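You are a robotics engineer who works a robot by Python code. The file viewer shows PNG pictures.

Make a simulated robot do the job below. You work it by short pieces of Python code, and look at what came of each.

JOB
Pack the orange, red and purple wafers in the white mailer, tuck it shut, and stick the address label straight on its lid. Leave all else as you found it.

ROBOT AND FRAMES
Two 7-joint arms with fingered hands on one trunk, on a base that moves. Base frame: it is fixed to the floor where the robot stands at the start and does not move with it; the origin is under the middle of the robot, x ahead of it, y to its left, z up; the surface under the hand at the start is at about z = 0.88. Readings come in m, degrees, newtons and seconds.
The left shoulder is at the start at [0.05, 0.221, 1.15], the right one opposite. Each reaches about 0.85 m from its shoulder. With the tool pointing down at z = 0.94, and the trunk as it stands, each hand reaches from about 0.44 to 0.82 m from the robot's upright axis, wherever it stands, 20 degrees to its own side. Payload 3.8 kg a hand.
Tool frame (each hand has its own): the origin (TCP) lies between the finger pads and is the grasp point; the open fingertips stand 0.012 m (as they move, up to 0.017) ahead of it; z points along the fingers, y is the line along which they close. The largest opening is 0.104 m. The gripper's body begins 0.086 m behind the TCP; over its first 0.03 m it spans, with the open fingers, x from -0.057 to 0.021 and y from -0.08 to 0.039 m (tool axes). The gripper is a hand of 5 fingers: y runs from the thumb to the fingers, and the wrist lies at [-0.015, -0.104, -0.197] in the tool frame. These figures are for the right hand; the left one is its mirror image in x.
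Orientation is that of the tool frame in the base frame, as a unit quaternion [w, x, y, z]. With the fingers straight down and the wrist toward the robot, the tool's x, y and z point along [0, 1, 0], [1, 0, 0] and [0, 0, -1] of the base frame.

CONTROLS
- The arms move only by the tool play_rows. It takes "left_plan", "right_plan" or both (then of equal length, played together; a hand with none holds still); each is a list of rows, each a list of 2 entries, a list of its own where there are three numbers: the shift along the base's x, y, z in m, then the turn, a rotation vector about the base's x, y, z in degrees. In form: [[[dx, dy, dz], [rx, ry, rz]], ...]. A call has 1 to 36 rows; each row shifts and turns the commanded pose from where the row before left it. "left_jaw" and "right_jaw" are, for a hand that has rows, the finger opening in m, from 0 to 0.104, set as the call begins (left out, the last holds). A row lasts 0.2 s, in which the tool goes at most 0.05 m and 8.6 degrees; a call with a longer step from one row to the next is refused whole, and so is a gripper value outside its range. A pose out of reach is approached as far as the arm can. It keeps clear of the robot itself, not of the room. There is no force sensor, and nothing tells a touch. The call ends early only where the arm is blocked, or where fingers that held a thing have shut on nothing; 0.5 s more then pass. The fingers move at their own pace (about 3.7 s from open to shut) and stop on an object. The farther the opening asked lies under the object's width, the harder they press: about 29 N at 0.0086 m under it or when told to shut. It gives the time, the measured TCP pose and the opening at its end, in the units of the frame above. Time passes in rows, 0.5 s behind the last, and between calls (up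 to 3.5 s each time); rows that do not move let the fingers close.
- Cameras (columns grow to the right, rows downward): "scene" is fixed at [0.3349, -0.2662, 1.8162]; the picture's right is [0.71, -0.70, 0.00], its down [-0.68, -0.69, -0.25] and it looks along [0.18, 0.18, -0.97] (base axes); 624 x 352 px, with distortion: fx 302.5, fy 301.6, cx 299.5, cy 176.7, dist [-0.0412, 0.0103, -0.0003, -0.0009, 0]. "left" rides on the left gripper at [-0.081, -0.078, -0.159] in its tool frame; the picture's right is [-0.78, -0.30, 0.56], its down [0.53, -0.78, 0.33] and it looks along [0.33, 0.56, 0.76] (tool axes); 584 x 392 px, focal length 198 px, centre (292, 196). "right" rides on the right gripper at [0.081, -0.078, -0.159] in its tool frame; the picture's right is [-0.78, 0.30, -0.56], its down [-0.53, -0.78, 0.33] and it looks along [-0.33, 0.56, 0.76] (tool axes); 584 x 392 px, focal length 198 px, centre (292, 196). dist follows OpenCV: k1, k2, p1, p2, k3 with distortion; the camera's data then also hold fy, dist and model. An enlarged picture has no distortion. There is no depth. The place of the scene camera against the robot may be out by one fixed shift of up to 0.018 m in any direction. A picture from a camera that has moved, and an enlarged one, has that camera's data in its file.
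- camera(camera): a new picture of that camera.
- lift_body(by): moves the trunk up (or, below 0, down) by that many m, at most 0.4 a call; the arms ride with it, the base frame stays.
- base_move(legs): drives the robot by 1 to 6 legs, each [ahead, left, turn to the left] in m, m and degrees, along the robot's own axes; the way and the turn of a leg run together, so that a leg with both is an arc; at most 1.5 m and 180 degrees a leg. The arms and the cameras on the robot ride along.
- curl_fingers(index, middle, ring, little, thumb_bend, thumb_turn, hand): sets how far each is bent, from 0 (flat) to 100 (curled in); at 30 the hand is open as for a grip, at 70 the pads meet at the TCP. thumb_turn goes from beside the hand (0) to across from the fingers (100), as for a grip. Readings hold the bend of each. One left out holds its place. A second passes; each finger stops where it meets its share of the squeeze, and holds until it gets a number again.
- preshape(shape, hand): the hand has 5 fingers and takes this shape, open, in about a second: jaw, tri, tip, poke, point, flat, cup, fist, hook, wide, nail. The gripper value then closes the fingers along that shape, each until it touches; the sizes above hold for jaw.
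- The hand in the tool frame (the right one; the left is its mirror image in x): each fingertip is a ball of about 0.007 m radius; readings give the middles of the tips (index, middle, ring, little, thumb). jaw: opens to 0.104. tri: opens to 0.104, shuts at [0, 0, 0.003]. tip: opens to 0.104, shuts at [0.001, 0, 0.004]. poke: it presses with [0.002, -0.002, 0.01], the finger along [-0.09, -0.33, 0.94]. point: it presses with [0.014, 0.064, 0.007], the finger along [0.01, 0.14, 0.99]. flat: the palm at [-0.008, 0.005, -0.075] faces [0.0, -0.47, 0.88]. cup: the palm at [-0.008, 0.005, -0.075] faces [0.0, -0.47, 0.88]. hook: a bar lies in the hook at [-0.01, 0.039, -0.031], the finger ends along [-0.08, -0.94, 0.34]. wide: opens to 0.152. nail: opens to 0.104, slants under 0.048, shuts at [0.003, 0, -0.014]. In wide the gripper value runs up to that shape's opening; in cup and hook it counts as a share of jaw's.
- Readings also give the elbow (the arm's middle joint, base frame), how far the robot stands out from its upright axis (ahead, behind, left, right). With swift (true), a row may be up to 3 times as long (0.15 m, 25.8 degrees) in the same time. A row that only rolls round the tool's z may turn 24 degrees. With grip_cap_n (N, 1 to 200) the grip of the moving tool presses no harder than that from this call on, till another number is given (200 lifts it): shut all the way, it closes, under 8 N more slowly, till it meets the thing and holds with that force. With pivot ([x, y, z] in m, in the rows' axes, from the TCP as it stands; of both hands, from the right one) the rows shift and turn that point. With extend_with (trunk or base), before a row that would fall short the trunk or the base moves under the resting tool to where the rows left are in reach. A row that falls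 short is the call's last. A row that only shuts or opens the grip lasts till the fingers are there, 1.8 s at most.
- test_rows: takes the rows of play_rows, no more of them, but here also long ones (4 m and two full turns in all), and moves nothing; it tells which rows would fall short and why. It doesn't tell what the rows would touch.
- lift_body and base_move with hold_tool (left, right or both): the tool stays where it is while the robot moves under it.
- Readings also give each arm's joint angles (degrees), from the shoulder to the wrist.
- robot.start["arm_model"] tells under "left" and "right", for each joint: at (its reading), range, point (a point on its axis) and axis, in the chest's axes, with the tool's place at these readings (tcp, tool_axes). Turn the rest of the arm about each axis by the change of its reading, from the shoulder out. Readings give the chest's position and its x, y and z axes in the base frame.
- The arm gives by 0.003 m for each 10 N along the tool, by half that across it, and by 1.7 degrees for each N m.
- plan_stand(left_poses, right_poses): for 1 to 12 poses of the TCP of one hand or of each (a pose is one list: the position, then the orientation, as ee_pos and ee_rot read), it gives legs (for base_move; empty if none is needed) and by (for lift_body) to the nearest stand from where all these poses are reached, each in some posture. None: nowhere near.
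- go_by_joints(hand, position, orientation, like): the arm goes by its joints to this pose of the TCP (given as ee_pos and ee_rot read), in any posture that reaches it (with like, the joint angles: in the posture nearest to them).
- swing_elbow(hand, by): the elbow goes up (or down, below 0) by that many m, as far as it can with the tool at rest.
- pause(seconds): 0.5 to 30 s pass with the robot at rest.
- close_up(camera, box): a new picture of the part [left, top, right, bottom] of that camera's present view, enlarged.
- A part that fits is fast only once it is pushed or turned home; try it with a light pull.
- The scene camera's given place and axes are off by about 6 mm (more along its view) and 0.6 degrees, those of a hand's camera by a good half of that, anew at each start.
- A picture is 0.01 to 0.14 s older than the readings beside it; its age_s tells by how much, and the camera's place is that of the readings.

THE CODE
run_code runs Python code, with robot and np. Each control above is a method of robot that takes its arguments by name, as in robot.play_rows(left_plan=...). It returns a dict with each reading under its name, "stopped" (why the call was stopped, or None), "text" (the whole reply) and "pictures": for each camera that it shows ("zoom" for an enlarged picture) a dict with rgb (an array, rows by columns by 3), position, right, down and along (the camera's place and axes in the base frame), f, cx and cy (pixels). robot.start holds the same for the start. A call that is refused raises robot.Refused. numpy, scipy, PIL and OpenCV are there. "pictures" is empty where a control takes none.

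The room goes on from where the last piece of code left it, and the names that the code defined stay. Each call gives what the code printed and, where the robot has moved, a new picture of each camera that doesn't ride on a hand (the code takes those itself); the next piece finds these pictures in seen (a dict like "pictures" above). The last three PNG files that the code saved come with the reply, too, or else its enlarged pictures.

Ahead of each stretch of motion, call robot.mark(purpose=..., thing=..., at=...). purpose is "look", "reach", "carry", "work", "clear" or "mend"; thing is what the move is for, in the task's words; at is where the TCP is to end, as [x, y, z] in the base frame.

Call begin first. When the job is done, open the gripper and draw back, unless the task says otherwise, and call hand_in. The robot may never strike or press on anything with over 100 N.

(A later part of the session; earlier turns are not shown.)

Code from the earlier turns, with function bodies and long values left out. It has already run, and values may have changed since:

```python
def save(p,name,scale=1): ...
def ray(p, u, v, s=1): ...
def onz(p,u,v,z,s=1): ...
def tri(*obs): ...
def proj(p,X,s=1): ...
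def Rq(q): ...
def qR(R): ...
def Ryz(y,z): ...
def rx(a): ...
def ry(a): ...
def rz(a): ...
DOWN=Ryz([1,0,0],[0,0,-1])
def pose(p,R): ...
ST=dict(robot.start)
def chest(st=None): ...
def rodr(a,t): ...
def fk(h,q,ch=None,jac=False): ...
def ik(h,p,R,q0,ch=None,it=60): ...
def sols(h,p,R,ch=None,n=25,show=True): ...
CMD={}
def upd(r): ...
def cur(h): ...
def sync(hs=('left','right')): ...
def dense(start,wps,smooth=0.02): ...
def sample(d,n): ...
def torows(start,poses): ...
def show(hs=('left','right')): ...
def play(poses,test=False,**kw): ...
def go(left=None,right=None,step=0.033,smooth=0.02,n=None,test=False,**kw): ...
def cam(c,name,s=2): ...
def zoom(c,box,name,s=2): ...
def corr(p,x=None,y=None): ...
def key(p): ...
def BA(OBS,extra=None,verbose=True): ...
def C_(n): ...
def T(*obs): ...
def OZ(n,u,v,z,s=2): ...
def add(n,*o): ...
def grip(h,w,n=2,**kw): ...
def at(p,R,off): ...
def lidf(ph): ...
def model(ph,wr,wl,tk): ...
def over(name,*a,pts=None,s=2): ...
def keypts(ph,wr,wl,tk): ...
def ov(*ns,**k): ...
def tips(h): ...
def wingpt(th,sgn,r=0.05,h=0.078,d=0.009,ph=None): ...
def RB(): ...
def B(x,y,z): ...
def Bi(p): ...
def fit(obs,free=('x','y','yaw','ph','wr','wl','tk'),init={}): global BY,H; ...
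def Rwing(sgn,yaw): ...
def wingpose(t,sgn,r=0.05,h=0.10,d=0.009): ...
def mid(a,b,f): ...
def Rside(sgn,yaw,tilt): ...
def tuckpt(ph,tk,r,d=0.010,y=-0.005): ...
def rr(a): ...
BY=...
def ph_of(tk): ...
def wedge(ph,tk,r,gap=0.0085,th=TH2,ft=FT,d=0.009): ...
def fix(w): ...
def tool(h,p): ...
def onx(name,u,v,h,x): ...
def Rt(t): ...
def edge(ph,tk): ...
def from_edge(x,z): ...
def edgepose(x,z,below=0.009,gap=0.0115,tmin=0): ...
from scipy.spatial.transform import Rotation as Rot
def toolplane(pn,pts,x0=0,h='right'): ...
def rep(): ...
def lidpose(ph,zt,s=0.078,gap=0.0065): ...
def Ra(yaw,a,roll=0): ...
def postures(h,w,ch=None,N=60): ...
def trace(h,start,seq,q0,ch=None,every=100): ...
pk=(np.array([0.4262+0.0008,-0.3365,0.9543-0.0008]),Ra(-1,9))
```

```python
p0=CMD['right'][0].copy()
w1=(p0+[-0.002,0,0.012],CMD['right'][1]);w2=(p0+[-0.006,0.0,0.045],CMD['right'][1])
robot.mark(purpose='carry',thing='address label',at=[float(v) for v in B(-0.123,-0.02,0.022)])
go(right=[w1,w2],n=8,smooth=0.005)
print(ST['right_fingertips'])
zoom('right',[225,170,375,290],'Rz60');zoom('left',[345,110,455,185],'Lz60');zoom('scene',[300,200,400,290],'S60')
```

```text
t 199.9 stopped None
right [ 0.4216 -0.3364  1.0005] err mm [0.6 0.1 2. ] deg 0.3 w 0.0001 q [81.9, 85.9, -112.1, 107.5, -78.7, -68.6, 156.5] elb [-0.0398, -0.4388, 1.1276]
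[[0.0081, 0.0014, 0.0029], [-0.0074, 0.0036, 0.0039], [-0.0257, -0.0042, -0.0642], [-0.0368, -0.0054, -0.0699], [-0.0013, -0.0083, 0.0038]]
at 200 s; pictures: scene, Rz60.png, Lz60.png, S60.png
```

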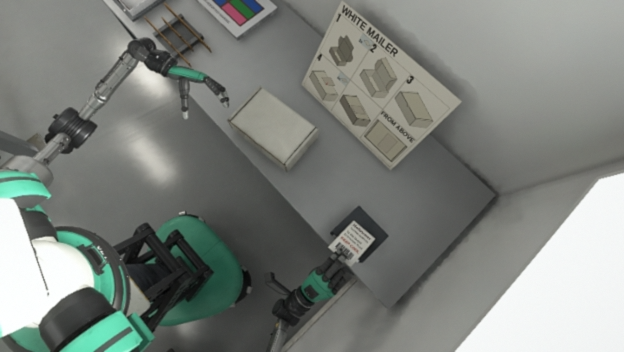

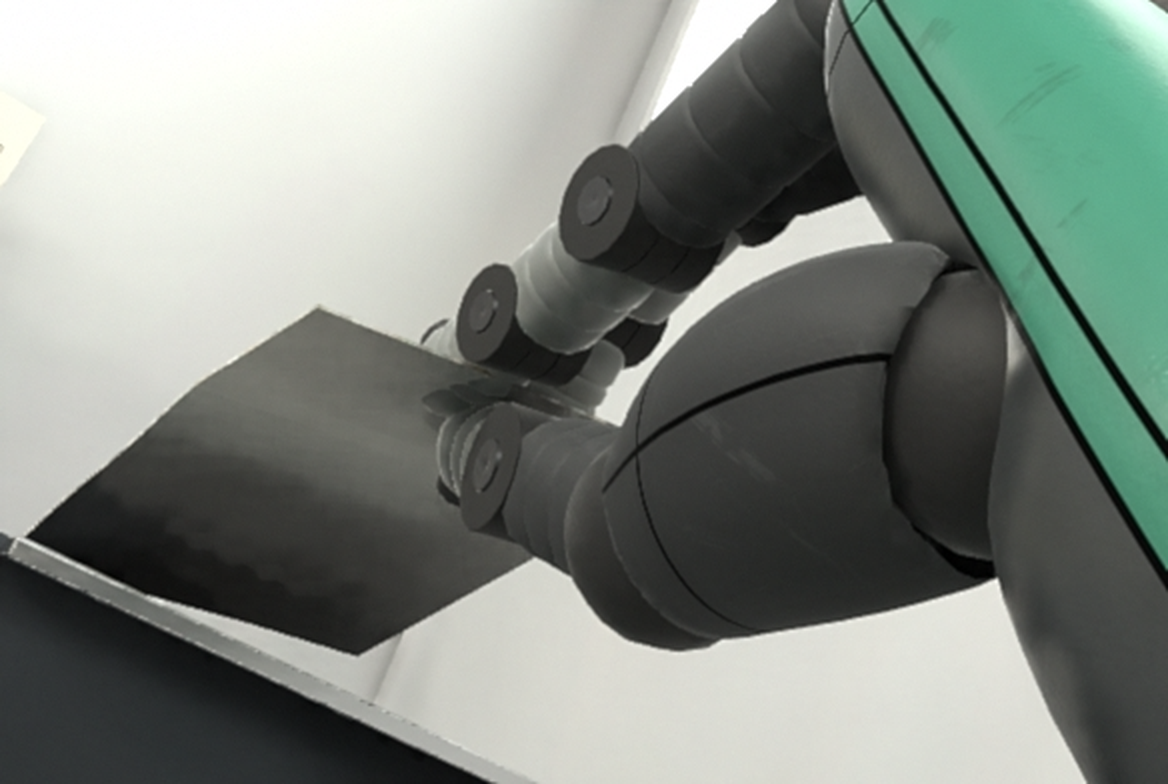

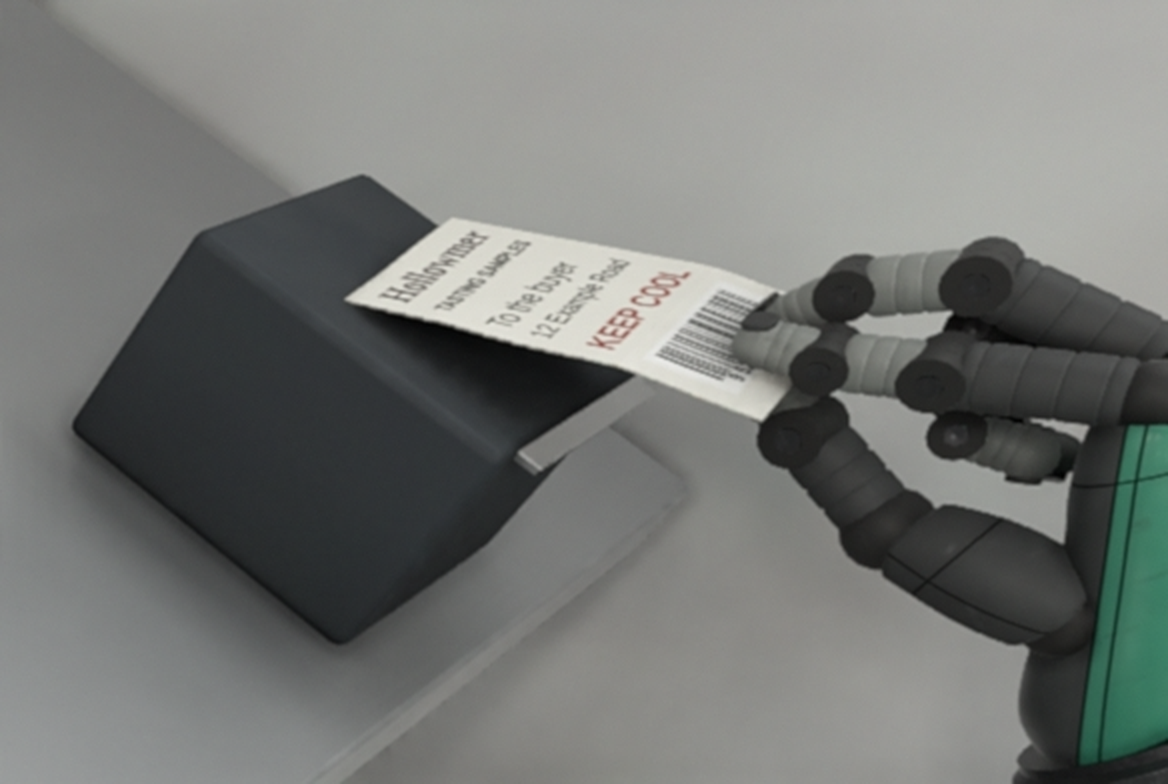

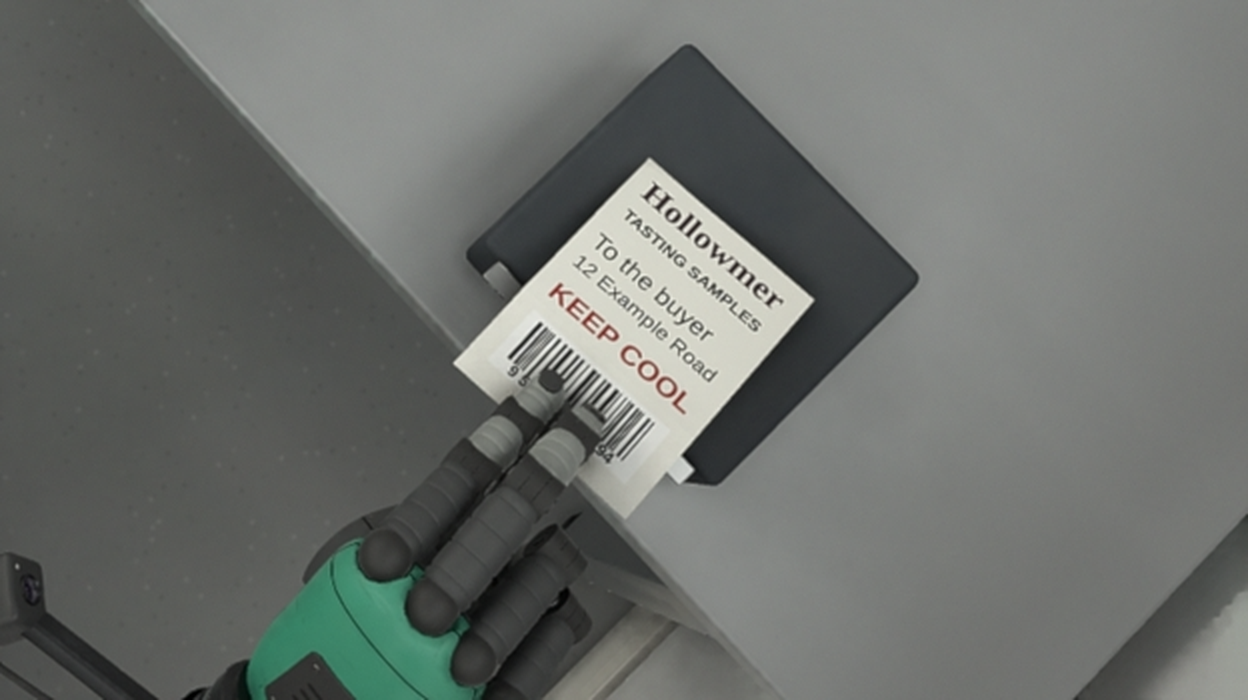

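```python
print('BL',T(('S60',453,363),('Rz60',317,305)),'TL',T(('S60',648,157),('Lz60',344,299)),'TR',T(('S60',815,299),('Lz60',452,218)),T(('S60',815,299),('Rz60',358,656)))
w1=(np.array([0.425,-0.325,1.04]),Ra(-1,9));w2=(np.array([0.475,-0.09,1.05]),Ra(5,12))
robot.mark(purpose='carry',thing='address label',at=[float(v) for v in B(-0.123,-0.02,0.022)])
go(right=[w1,w2],smooth=0.02,step=0.025)
print(ST['right_fingertips'])
cam('right','R61');cam('left','L61');zoom('scene',[220,80,360,215],'S61')
```

```text
BL (array([ 0.4087, -0.2992,  0.9936]), array([0.0004, 0.0004])) TL (array([ 0.5154, -0.2988,  0.9576]), array([0.0002, 0.0002])) TR (array([ 0.5193, -0.3744,  0.9676]), array([0.0002, 0.0002])) (array([ 0.5198, -0.3747,  0.9658]), array([0.0001, 0.0001]))
t 203.1 stopped None
right [ 0.4743 -0.0895  1.0523] err mm [-0.7  0.5  2.3] deg 0.3 w 0.0001 q [90.4, 57.0, -109.4, 116.4, -52.4, -72.9, 123.9] elb [0.0982, -0.3809, 1.1166]
[[0.0104, 0.0026, 0.0043], [-0.009, 0.004, 0.0036], [-0.0243, -0.0035, -0.0651], [-0.0368, -0.0054, -0.0699], [0.0004, -0.0067, 0.0027]]
at 203 s; pictures: scene, R61.png, L61.png, S61.png
```

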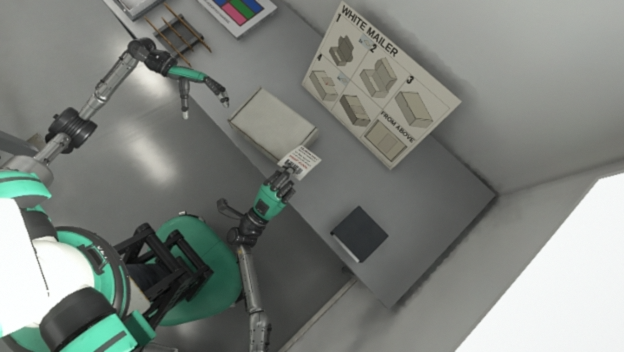

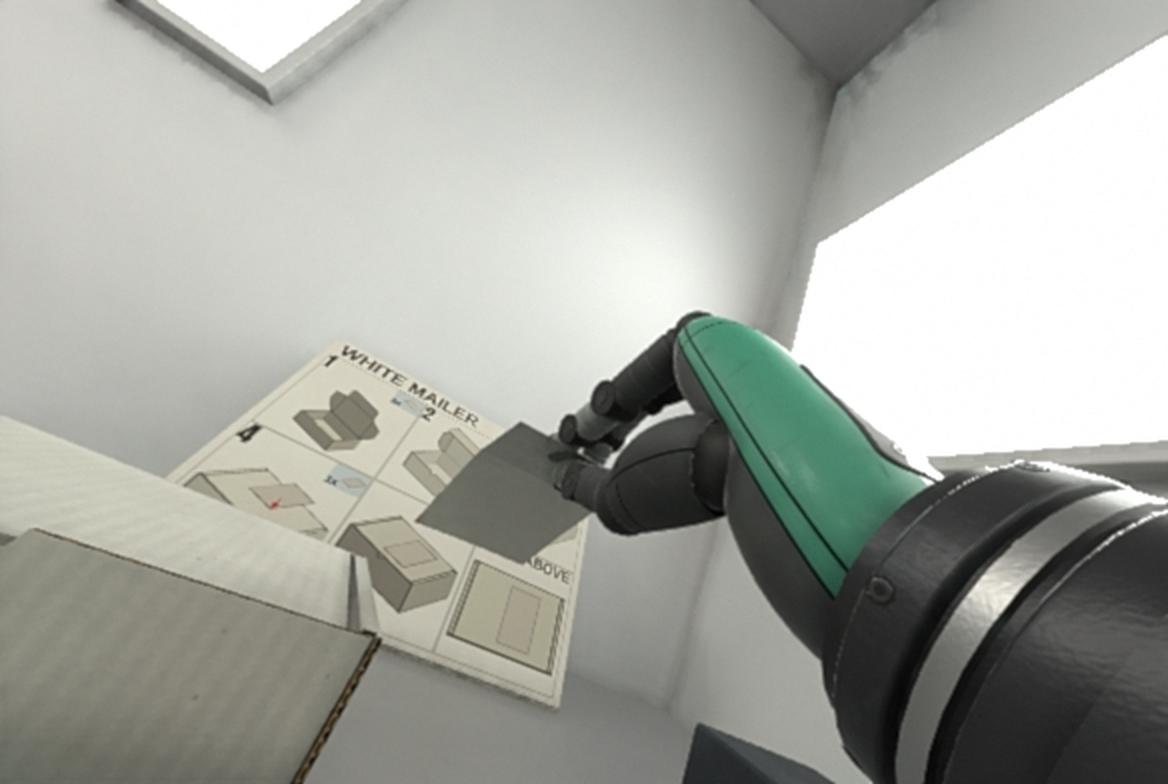

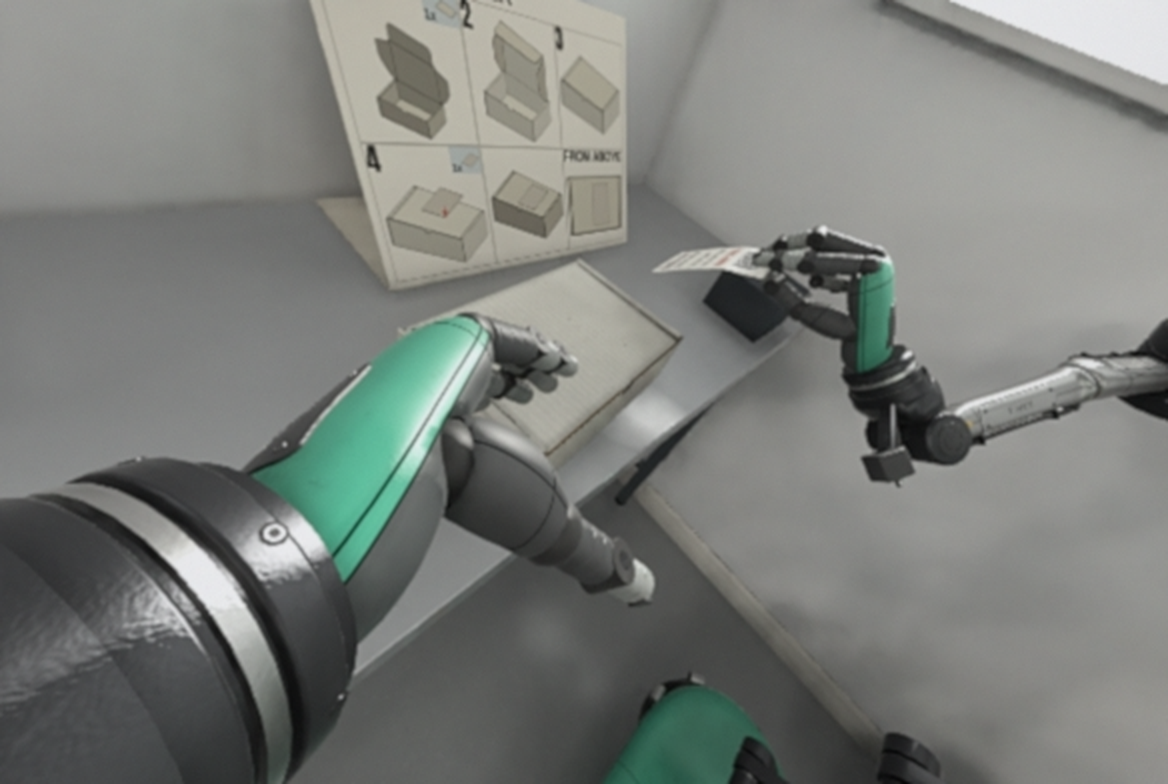

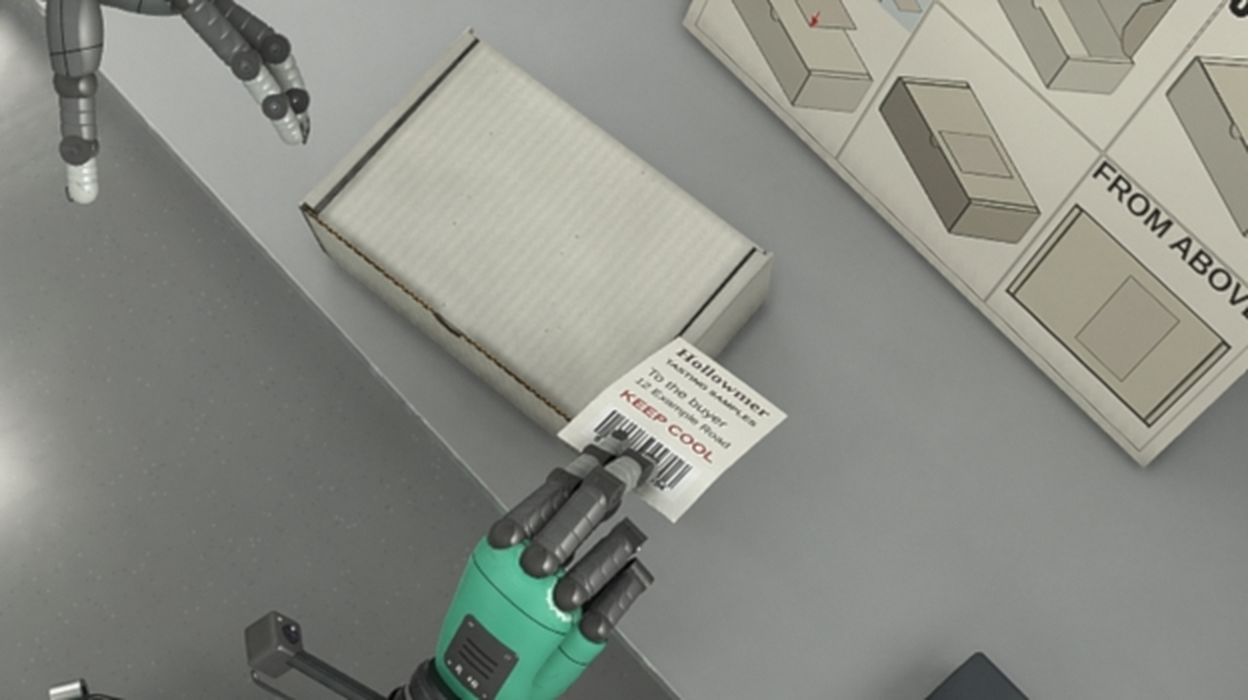

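```python
zoom('right',[198,195,333,290],'Rz61');zoom('left',[318,100,438,180],'Lz61');zoom('scene',[265,135,330,190],'Sz61')
```

```text
at 203 s; pictures: Rz61.png, Lz61.png, Sz61.png
```

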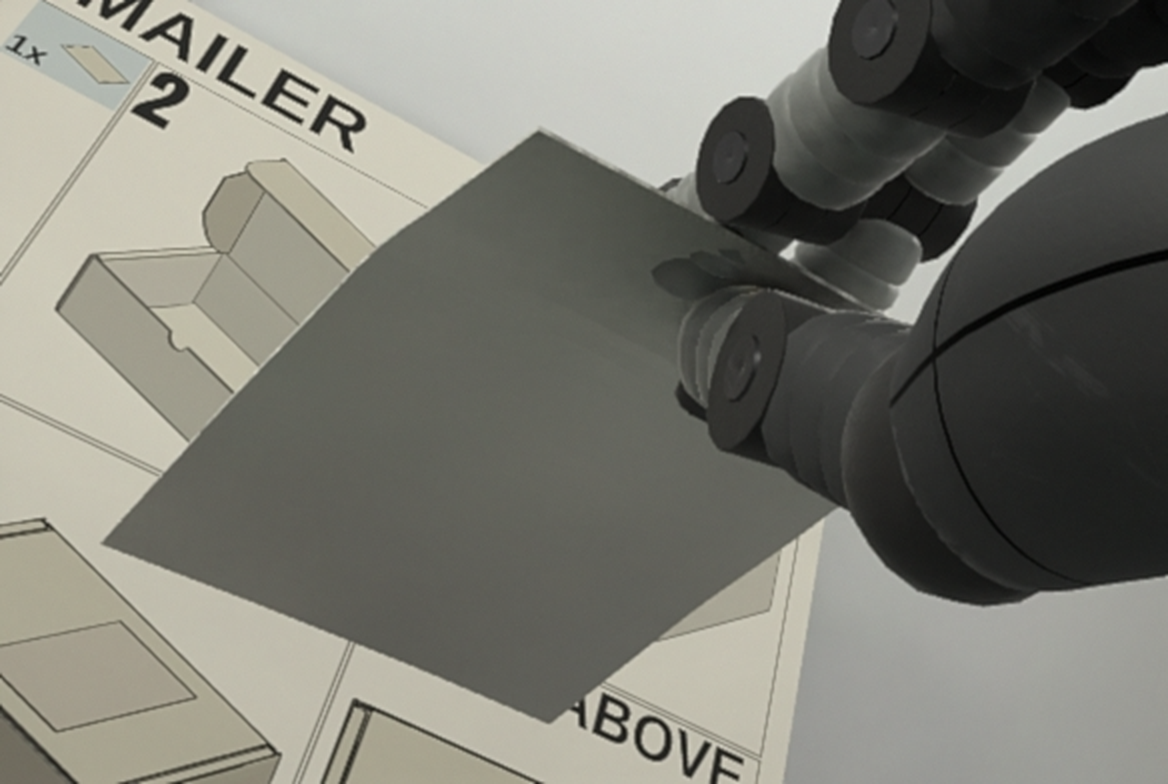

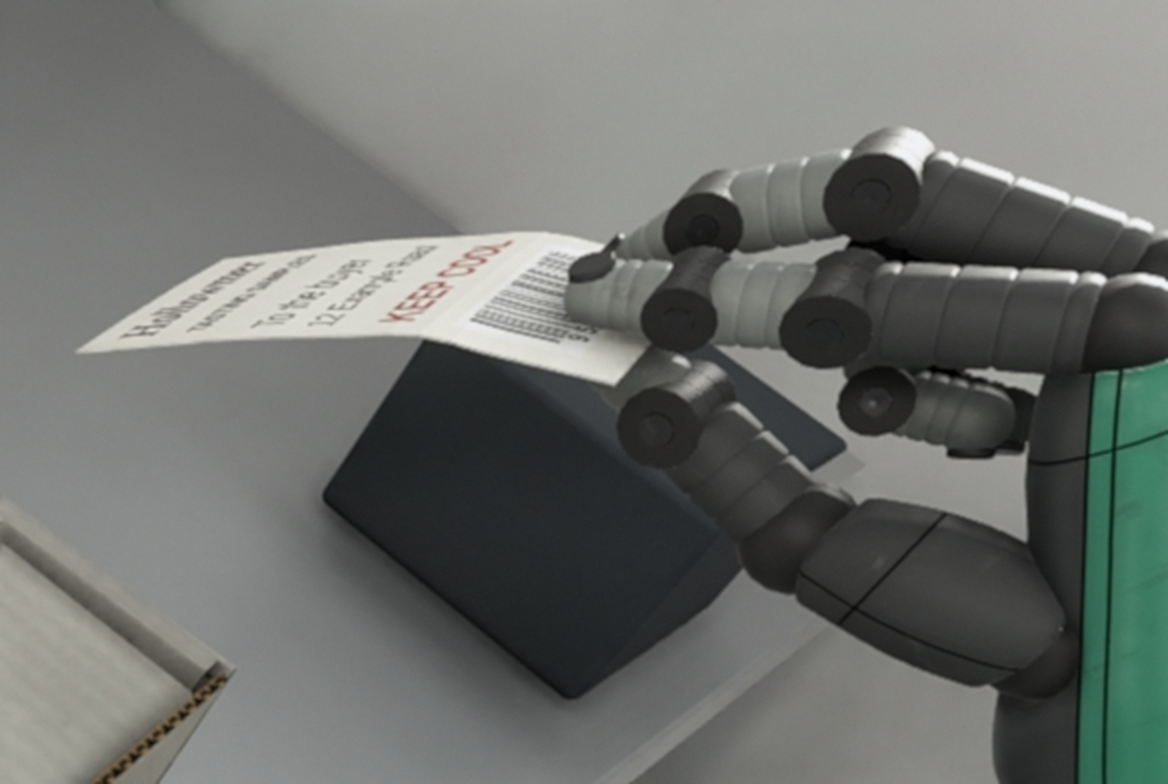

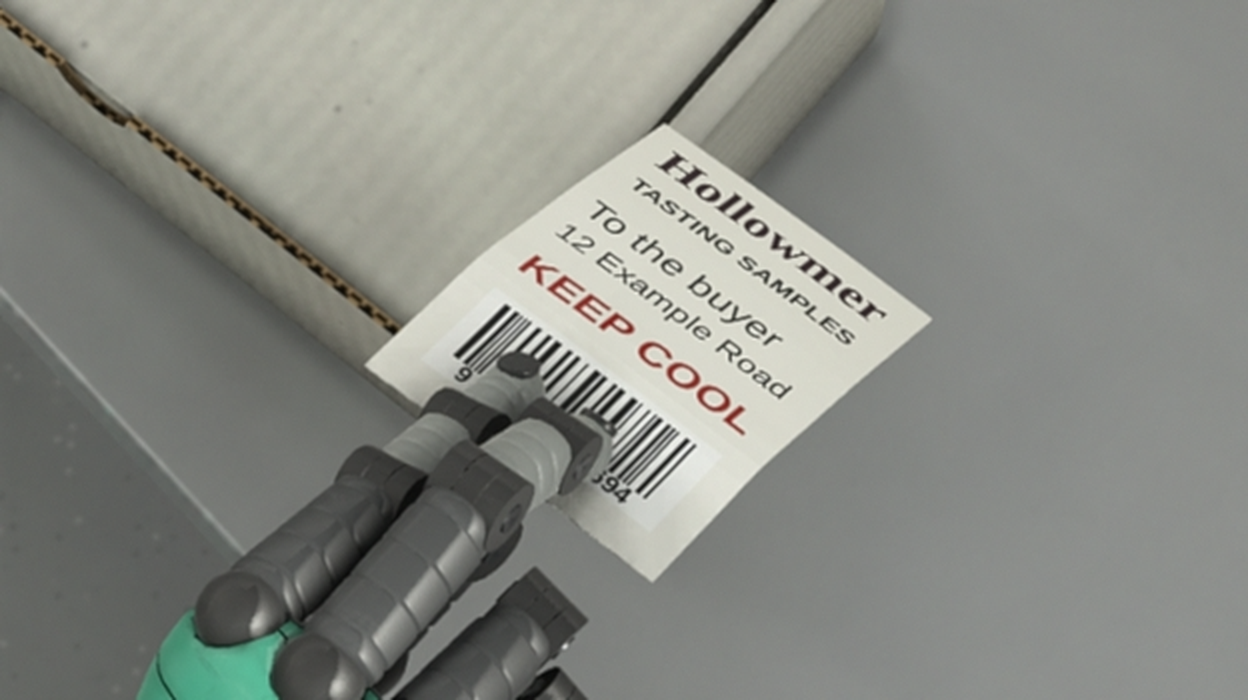

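```python
P={}
P['BL']=T(('Sz61',364,367),('Rz61',540,128),('Lz61',613,386));P['ML']=T(('Sz61',490,249),('Rz61',379,245),('Lz61',420,337))
P['TL']=T(('Sz61',665,123),('Rz61',101,543),('Lz61',76,352));P['TR']=T(('Sz61',932,319),('Rz61',550,724),('Lz61',225,259));P['MR']=T(('Sz61',765,463),('Lz61',542,232))
p,R=cur('right')
for k,v in P.items(): print(k,v,R.inv().apply(v[0]-p))
for a,b in (('TL','TR'),('ML','MR'),('ML','BL'),('TL','ML'),('TR','MR')):
    d=P[a][0]-P[b][0];print(a,b,np.linalg.norm(d).round(4),'az',np.degrees(np.arctan2(d[1],d[0])).round(1),'el',np.degrees(np.arcsin(d[2]/np.linalg.norm(d))).round(1),R.inv().apply(d/np.linalg.norm(d)))
print('thumb outline',toolplane('Lz61',[(605,400),(620,440),(655,467),(700,510),(740,555),(785,593),(850,645),(930,676),(1000,690),(995,750)]))
print('wrist',toolplane('L61',[(843,375),(848,400),(868,440),(900,455),(945,465)],-0.015))
print([Bi(OZ('S61',u,v,0.9555)) for u,v in [(477,41),(756,251),(320,213),(572,419)]])
```

```text
BL (array([ 0.459 , -0.0534,  1.0517]), array([0.0004, 0.0013, 0.0012])) [ 0.0373 -0.0031 -0.0117]
ML (array([ 0.4959, -0.0495,  1.0394]), array([0.0017, 0.0015, 0.0023])) [ 0.0379 -0.0076  0.0271]
TL (array([ 0.5553, -0.0429,  0.9948]), array([0.0006, 0.0016, 0.0016])) [ 0.0394 -0.0391  0.0947]
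TR (array([ 0.5654, -0.1181,  0.9978]), array([0.0003, 0.0016, 0.0016])) [-0.0364 -0.0352  0.0976]
MR (array([ 0.5054, -0.1245,  1.044 ]), array([0.0003, 0.0003])) [-0.0376 -0.0023  0.0291]
TL TR 0.0759 az 97.6 el -2.3 [ 0.998  -0.0508 -0.038 ]
ML MR 0.0757 az 97.2 el -3.5 [ 0.9972 -0.0696 -0.0264]
ML BL 0.0391 az 5.9 el -18.4 [ 0.0159 -0.1146  0.9933]
TL ML 0.0746 az 6.4 el -36.8 [ 0.0194 -0.4224  0.9062]
TR MR 0.076 az 6.1 el -37.4 [ 0.0157 -0.4333  0.9011]
thumb outline [[-0.0176 -0.0056]
 [-0.0239 -0.0118]
 [-0.0261 -0.0204]
 [-0.0306 -0.0322]
 [-0.0357 -0.0432]
 [-0.0392 -0.0543]
 [-0.0435 -0.0698]
 [-0.0427 -0.0852]
 [-0.0397 -0.097 ]
 [-0.051  -0.1024]]
wrist [[-0.0762 -0.116 ]
 [-0.0984 -0.1336]
 [-0.129  -0.1712]
 [-0.1273 -0.201 ]
 [-0.1146 -0.2328]]
[array([-0.0049,  0.1095, -0.0005]), array([-0.0048, -0.1106, -0.0005]), array([-0.1509,  0.1059, -0.0005]), array([-0.1535, -0.0942, -0.0005])]
at 203 s; pictures: none, as the robot has not moved
```

```python
hx=np.array([0.998,-0.058,-0.034]);hx/=np.linalg.norm(hx)
corr=Rot.align_vectors([[1,0,0]],[hx])[0]
def Rp(a): return Ra(BY,a)*corr
far_t=np.array([0.0015,-0.037,0.096])
hov=at(B(-0.020,-0.020,0.014),Rp(12),far_t);hov=(hov[0]-[-0.0005,0.0003,0.0023],hov[1]);print(Bi(hov[0]))
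THL=np.array(ST['left_fingertips'][4]);print(THL)
def Rl(yaw=-55,t=25): return rz(BY+yaw)*ry(-t)*DOWN
lh=at(B(-0.04,0.07,0.06),Rl(),THL);lp=at(B(-0.038,-0.02,0.004),Rl(),THL)
lv=(0.5*(CMD['left'][0]+lh[0])+[0,0.01,0.02],mid(CMD['left'][1],Rl(),0.5))
trace('left',CMD['left'],[lv,lh,lp],ST['left_joint angles'],every=100)
print(robot.test_rows(left_plan=torows(CMD['left'],[lv,lh,lp]),right_plan=torows(CMD['right'],[hov,hov,(B(-0.12,-0.02,0.022),Rp(20))]))['text'])
robot.mark(purpose='carry',thing='address label',at=[float(v) for v in B(-0.12,-0.02,0.023)])
r=go(left=[lv,lh],right=[(hov[0]+[-0.004,-0.02,0.015],hov[1]),hov],smooth=0.015,n=14)
if r: cam('right','R62');cam('left','L62');zoom('scene',[225,85,325,175],'S62')
```

```text
[-0.1058 -0.0207  0.0678]
[-0.0005 -0.0594  0.0015]
[0.43 0.21 1.03] [ 54.  37. -21.  82.  99. -79.  15.] 0.0 [0.11 0.46 1.  ]
[0.47 0.19 1.04] [ 63.  32. -26.  76.  91. -77.   5.] 0.0 [0.14 0.44 1.03]
[0.52 0.17 1.05] [ 71.  27. -30.  68.  85. -73.  -6.] 0.0 [0.17 0.41 1.05]
[0.56 0.15 1.05] [ 76.  21. -34.  60.  79. -67. -18.] 0.0 [0.19 0.38 1.07]
[0.6  0.12 1.04] [ 80.  14. -37.  51.  75. -58. -30.] 0.0 [0.2  0.34 1.08]
[0.62 0.07 1.02] [ 81.   7. -39.  42.  73. -52. -36.] 0.0 [0.21 0.31 1.09]
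[0.63 0.02 0.99] [ 84.  -2. -39.  28.  74. -46. -42.] 0.0001 [0.21 0.26 1.1 ]
every row is in reach
left fingertips at the last pose, as now bent (base frame): [[0.659, -0.023, 1.008], [0.673, -0.013, 1.008], [0.685, -0.002, 1.011], [0.689, 0.017, 1.028], [0.593, 0.06, 0.96]]
right fingertips at the last pose, as now bent (base frame): [[0.515, 0.063, 0.982], [0.516, 0.044, 0.982], [0.45, 0.023, 0.997], [0.446, 0.01, 0.998], [0.511, 0.054, 0.973]]
t 206.4 stopped None
left [0.6158 0.1116 1.0428] err mm [-0.4  0.   0.3] deg 0.2 w 0.1009 q [80.5, 11.8, -36.4, 47.8, 72.9, -56.4, -34.2] elb [0.2046, 0.3347, 1.0854]
right [0.5263 0.0534 1.0256] err mm [0.7 0.1 1.8] deg 0.3 w 0.0001 q [84.6, 26.6, -104.5, 93.6, -45.3, -79.5, 120.4] elb [0.1843, -0.2551, 1.0799]
at 206 s; pictures: scene, R62.png, L62.png, S62.png
```

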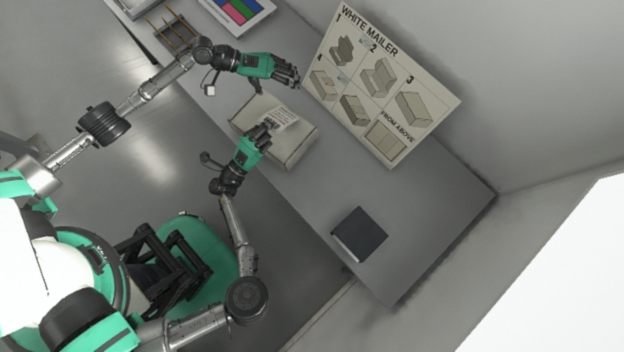

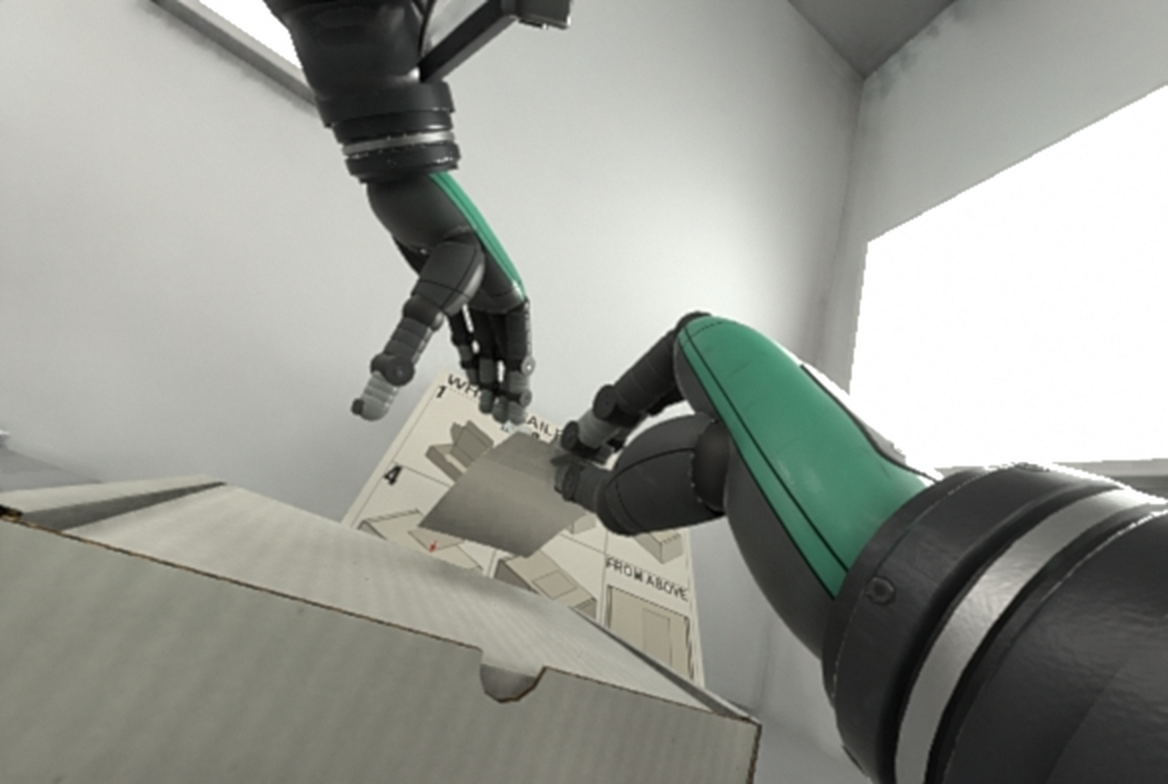

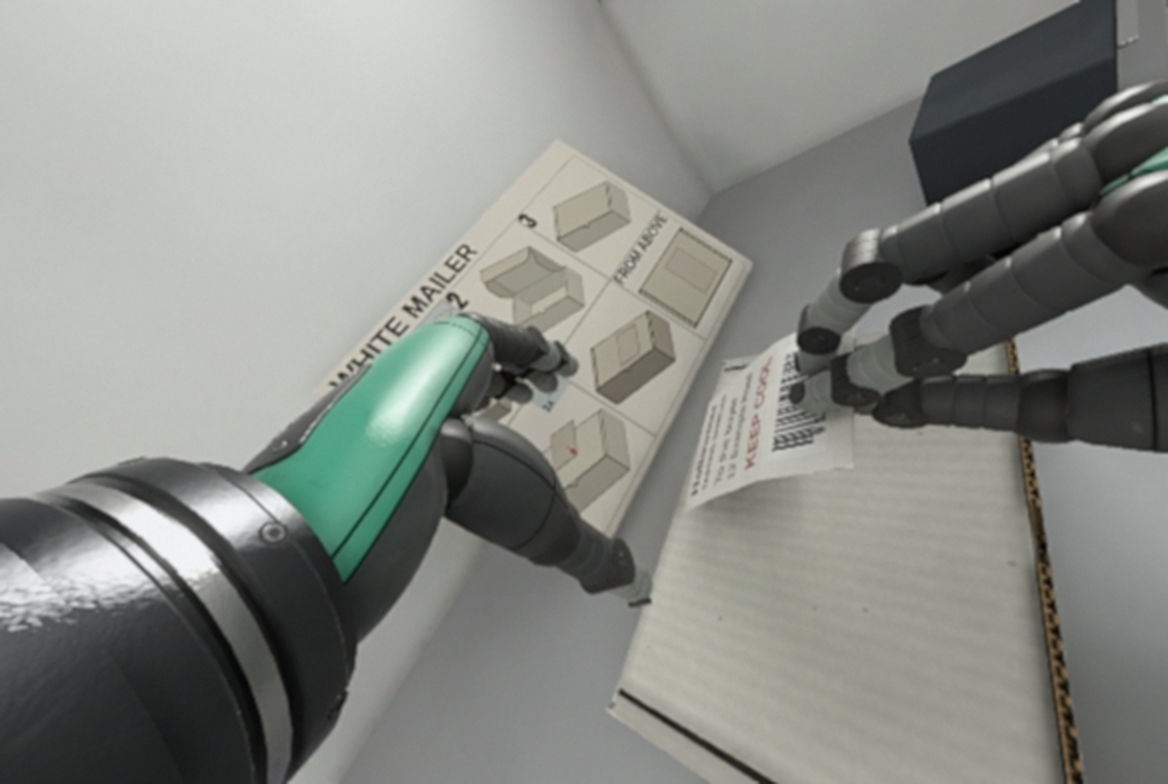

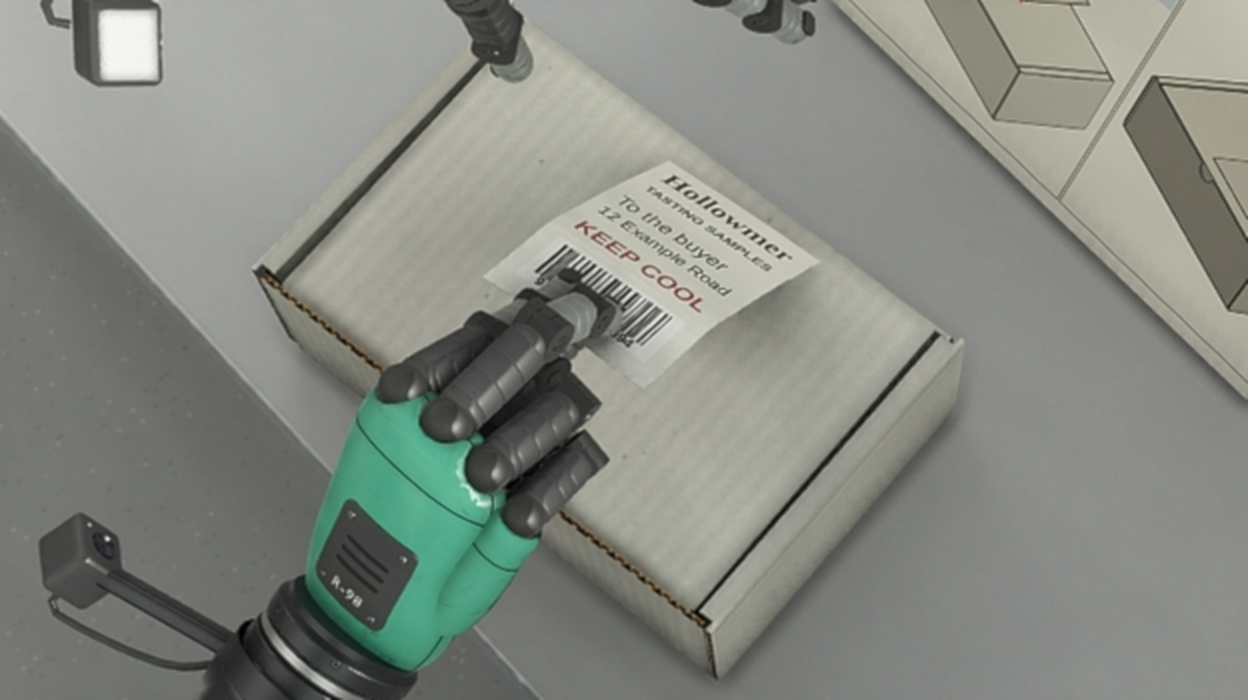

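```python
zoom('right',[198,200,333,295],'Rz62');zoom('left',[320,160,460,270],'Lz62');zoom('scene',[250,98,312,142],'Sz62');print(ST['right_fingertips'])
```

```text
[[0.009, 0.0014, 0.0044], [-0.009, 0.004, 0.0036], [-0.0243, -0.0035, -0.0651], [-0.0368, -0.0054, -0.0699], [-0.0002, -0.0081, 0.0029]]
at 206 s; pictures: Rz62.png, Lz62.png, Sz62.png
```

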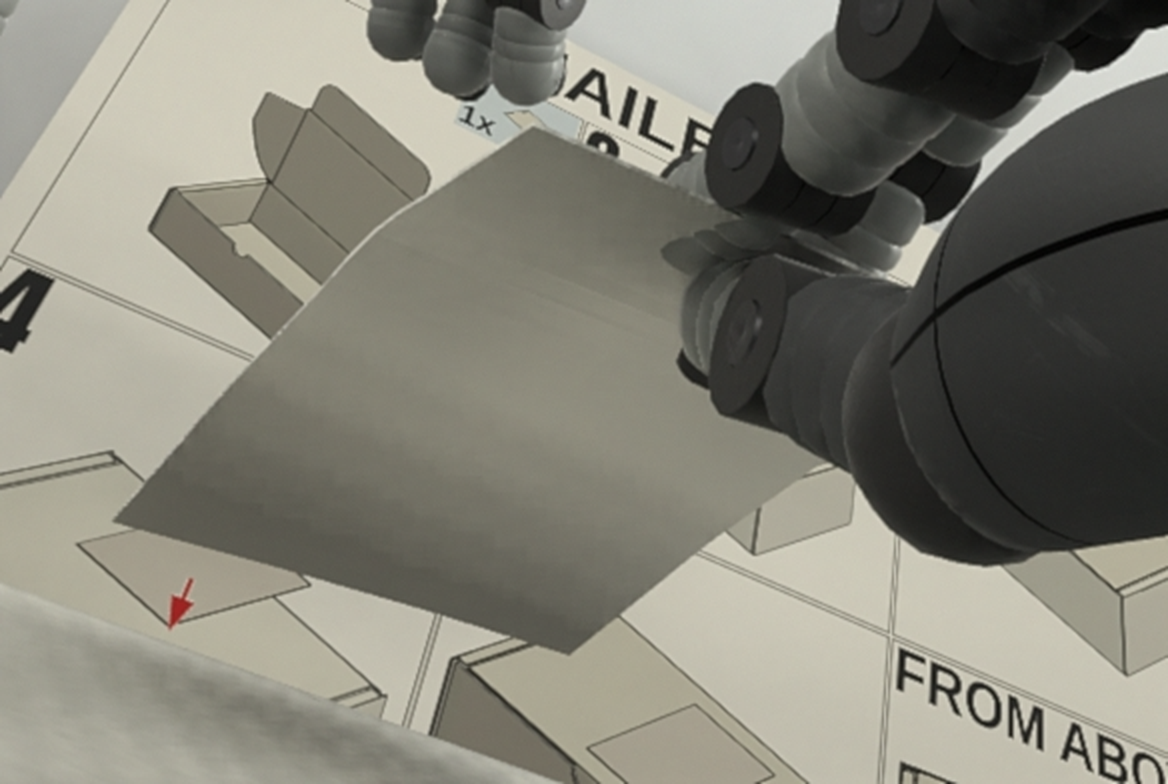

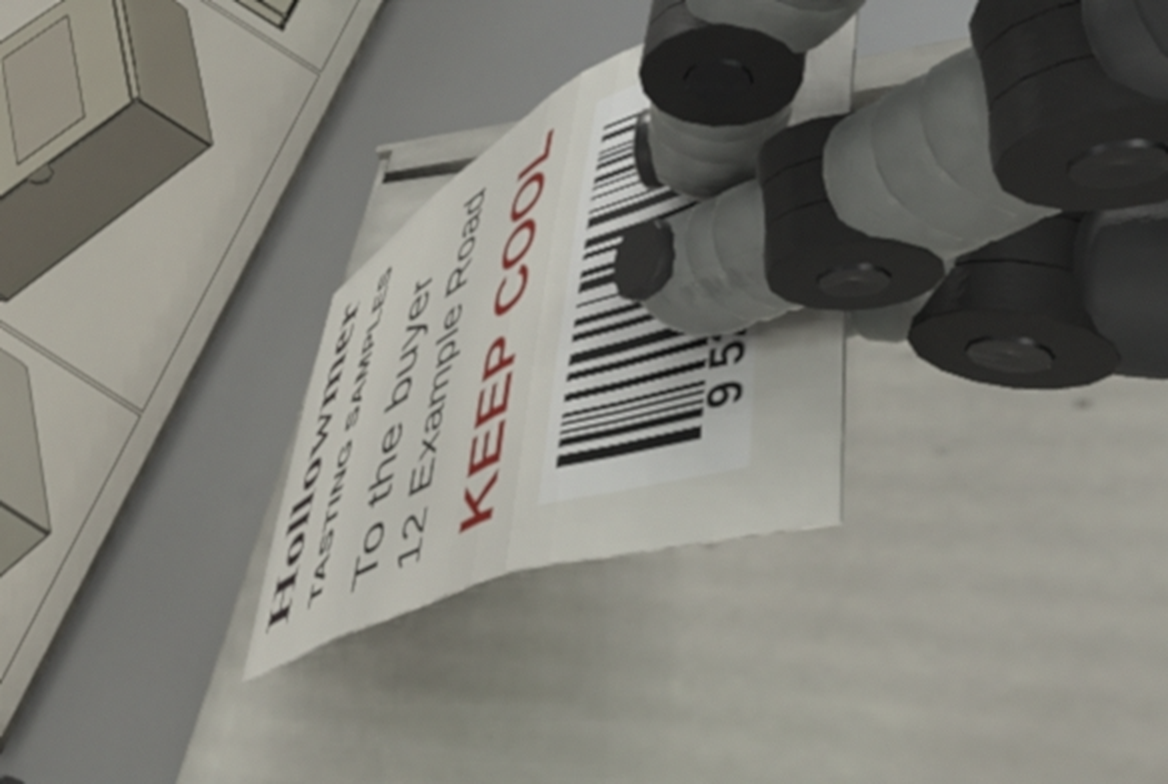

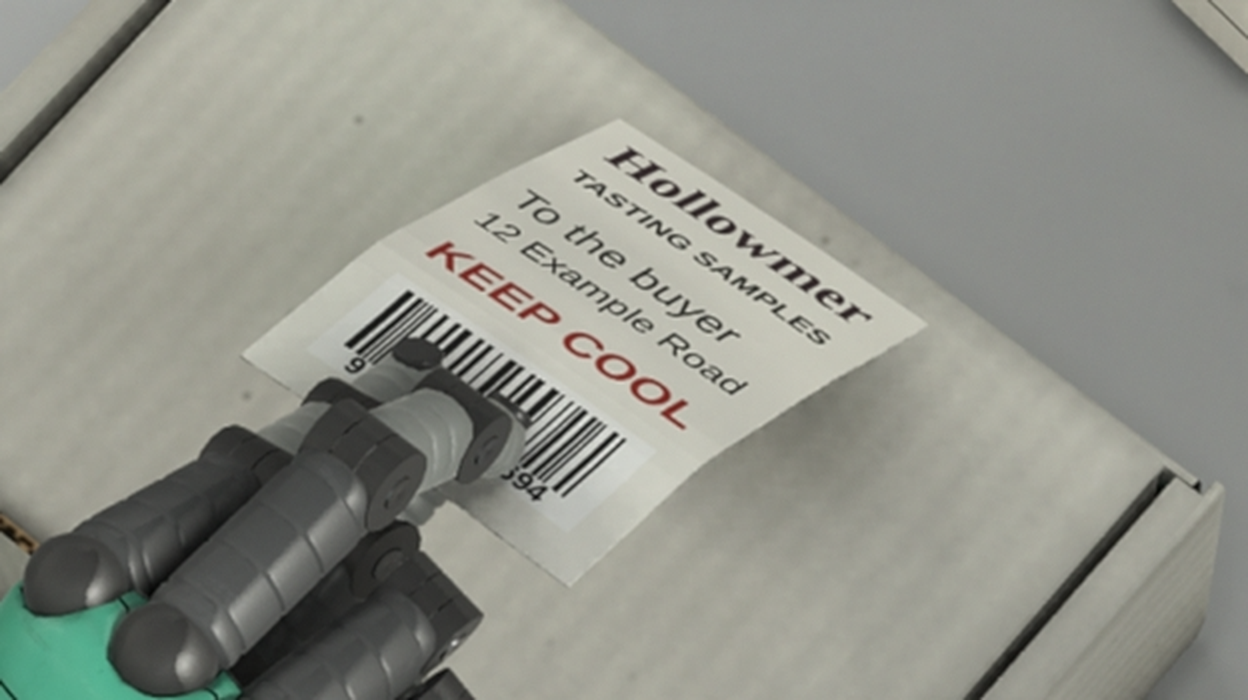

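```python
P={}
P['BL']=T(('Sz62',241,357),('Rz62',531,127),('Lz62',840,524));P['ML']=T(('Sz62',375,243),('Rz62',381,224),('Lz62',508,572))
P['TL']=T(('Sz62',620,119),('Rz62',113,520),('Lz62',244,681));P['TR']=T(('Sz62',927,324),('Rz62',570,654),('Lz62',333,297));P['MR']=T(('Sz62',697,468),('Lz62',578,75))
def labrep():
    p,R=cur('right')
    for k,v in P.items(): print(k,Bi(v[0]),v[1],R.inv().apply(v[0]-p))
    for a,b in (('TL','TR'),('ML','MR'),('BL','BR'),('ML','BL'),('TL','ML'),('TR','MR'),('TL','BL'),('TR','BR')):
        if a in P and b in P:
            d=P[a][0]-P[b][0];print(a,b,np.linalg.norm(d).round(4),'az',(np.degrees(np.arctan2(d[1],d[0]))-BY).round(1),'el',np.degrees(np.arcsin(d[2]/np.linalg.norm(d))).round(1),R.inv().apply(d/np.linalg.norm(d)))
labrep()
print('box',Bi(T(('Sz62',1222,487),('Lz62',376,147))[0]),Bi(T(('S62',254,271),('R62',0,507))[0]),Bi(T(('S62',709,628),('R62',762,725))[0]))
print('notch',Bi(T(('S61',433,311),('R62',483,649))[0]),Bi(T(('S61',463,334),('R62',544,667))[0]))
```

```text
Traceback (most recent call last):
  File "code111", line 2, in <module>
    P['BL']=T(('Sz62',241,357),('Rz62',531,127),('Lz62',840,524));P['ML']=T(('Sz62',375,243),('Rz62',381,224),('Lz62',508,572))
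            ~^^^^^^^^^^^^^^^^^^^^^^^^^^^^^^^^^^^^^^^^^^^^^^^^^^^^
  File "code12", line 68, in T
    def T(*obs): return tri(*[(C_(o[0]),o[1],o[2],o[3] if len(o)>3 else 2) for o in obs])
                               ~~^^^^^^
  File "code12", line 67, in C_
    def C_(n): return corr(PIC[n])
                      ~~~~^^^^^^^^
TypeError: 'scipy.spatial.transform._rotation.Rotation' object is not callable
at 206 s; pictures: none, as the robot has not moved
```

```python
import linecache,re
rcorr=corr
for i in range(1,115):
    L=linecache.getlines('code%d'%i)
    for j,l in enumerate(L):
        if l.startswith('def corr('):
            k=j+1
            while k<len(L) and L[k].startswith(' '):k+=1
            src=''.join(L[j:k]);print(i,src)
exec(src)
def Rp(a): return Ra(BY,a)*rcorr
print(T(('Sz61',364,367),('Rz61',540,128),('Lz61',613,386)))
```

```text
12 def corr(p,x=None,y=None):
    x=CAL[p['cam']] if x is None else x
    if y is not None: x=x+y
    M=np.stack([p['right'],p['down'],p['along']],1);U,_,Vt=np.linalg.svd(M);M=U@Vt
    q=dict(p);q['position']=np.array(p['position'])+M@x[:3];M=M@Rot.from_rotvec(x[3:]).as_matrix()
    q['right'],q['down'],q['along']=M.T;return q

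(array([ 0.459 , -0.0534,  1.0517]), array([0.0004, 0.0013, 0.0012]))
at 206 s; pictures: none, as the robot has not moved
```

```python
LP={}
LP['BL']=T(('Sz62',241,357),('Rz62',531,127),('Lz62',840,524));LP['ML']=T(('Sz62',375,243),('Rz62',381,224),('Lz62',508,572))
LP['TL']=T(('Sz62',620,119),('Rz62',113,520),('Lz62',244,681));LP['TR']=T(('Sz62',927,324),('Rz62',570,654),('Lz62',333,297));LP['MR']=T(('Sz62',697,468),('Lz62',578,75))
def labrep():
    p,R=cur('right')
    for k,v in LP.items(): print(k,Bi(v[0]),v[1],R.inv().apply(v[0]-p))
    for a,b in (('TL','TR'),('ML','MR'),('BL','BR'),('ML','BL'),('TL','ML'),('TR','MR'),('TL','BL'),('TR','BR')):
        if a in LP and b in LP:
            d=LP[a][0]-LP[b][0];print(a,b,np.linalg.norm(d).round(4),'az',(np.degrees(np.arctan2(d[1],d[0]))-BY).round(1),'el',np.degrees(np.arcsin(d[2]/np.linalg.norm(d))).round(1),R.inv().apply(d/np.linalg.norm(d)))
labrep()
print('box',Bi(T(('Sz62',1222,487),('Lz62',376,147))[0]),Bi(T(('S62',709,628),('R62',762,725))[0]))
print('notch',Bi(T(('S61',433,311),('R62',483,649))[0]),Bi(T(('S61',463,334),('R62',544,667))[0]))
```

```text
BL [-0.1172  0.0162  0.0681] [0.0007 0.0004 0.0007] [ 0.0362 -0.006  -0.0126]
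ML [-0.082   0.0167  0.0576] [0.0006 0.0002 0.0006] [ 0.0377 -0.0092  0.0239]
TL [-0.019   0.0151  0.0138] [0.0006 0.0006 0.0007] [ 0.0365 -0.0391  0.0946]
TR [-0.0167 -0.0601  0.0195] [0.0005 0.0007 0.0007] [-0.0382 -0.0286  0.0979]
MR [-0.0794 -0.0586  0.0627] [0.0013 0.0013] [-0.0371  0.0007  0.0277]
TL TR 0.0755 az 91.8 el -4.4 [ 0.9892 -0.1394 -0.0444]
ML MR 0.0756 az 92.0 el -3.9 [ 0.9901 -0.1315 -0.0495]
ML BL 0.0367 az 0.8 el -16.7 [ 0.0391 -0.0858  0.9955]
TL ML 0.0767 az -1.4 el -34.9 [-0.0157 -0.3899  0.9207]
TR MR 0.0762 az -1.4 el -34.6 [-0.0144 -0.3852  0.9227]
TL BL 0.1122 az -0.6 el -29.0 [ 0.002  -0.2947  0.9556]
box [ 0.0003 -0.1193  0.0006] [-0.1553 -0.1187  0.0003]
notch [-0.1551  0.0114 -0.0008] [-0.1543 -0.011  -0.0014]
at 206 s; pictures: none, as the robot has not moved
```

```python
hx=np.array([0.9896,-0.1355,-0.047]);hx/=np.linalg.norm(hx)
rcorr=Rot.align_vectors([[1,0,0]],[hx])[0]
eR=np.array([0.0005,0.0001,0.0018])
far_t=np.array([-0.0008,-0.0338,0.0962])
ws=[fix(at(B(-0.020,-0.020,0.009),Rp(12),far_t)),fix(at(B(-0.020,-0.020,0.0),Rp(12),far_t))]
y0=Bi(ws[1][0])[1];print(Bi(ws[1][0]))
ws+=[fix((B(-0.114,y0,0.040),Rp(16))),fix((B(-0.118,y0,0.023),Rp(20)))]
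robot.mark(purpose='carry',thing='address label',at=[float(v) for v in ws[-1][0]])
r=go(right=ws,smooth=0.005,n=12)
print(ST['right_fingertips'])
zoom('right',[198,190,333,285],'Rz63');zoom('left',[320,170,480,290],'Lz63');zoom('scene',[240,98,320,165],'Sz63')
```

```text
[-0.1075 -0.0193  0.0514]
t 209.0 stopped None
right [0.5121 0.053  0.9787] err mm [-0.7 -0.2  1.5] deg 0.3 w 0.0001 q [80.6, 25.9, -103.2, 95.2, -39.1, -81.5, 119.4] elb [0.1788, -0.2524, 1.0595]
[[0.009, 0.0014, 0.0044], [-0.0096, 0.0042, 0.0041], [-0.0243, -0.0035, -0.0651], [-0.0368, -0.0054, -0.0699], [-0.0002, -0.0081, 0.0029]]
at 209 s; pictures: scene, Rz63.png, Lz63.png, Sz63.png
```

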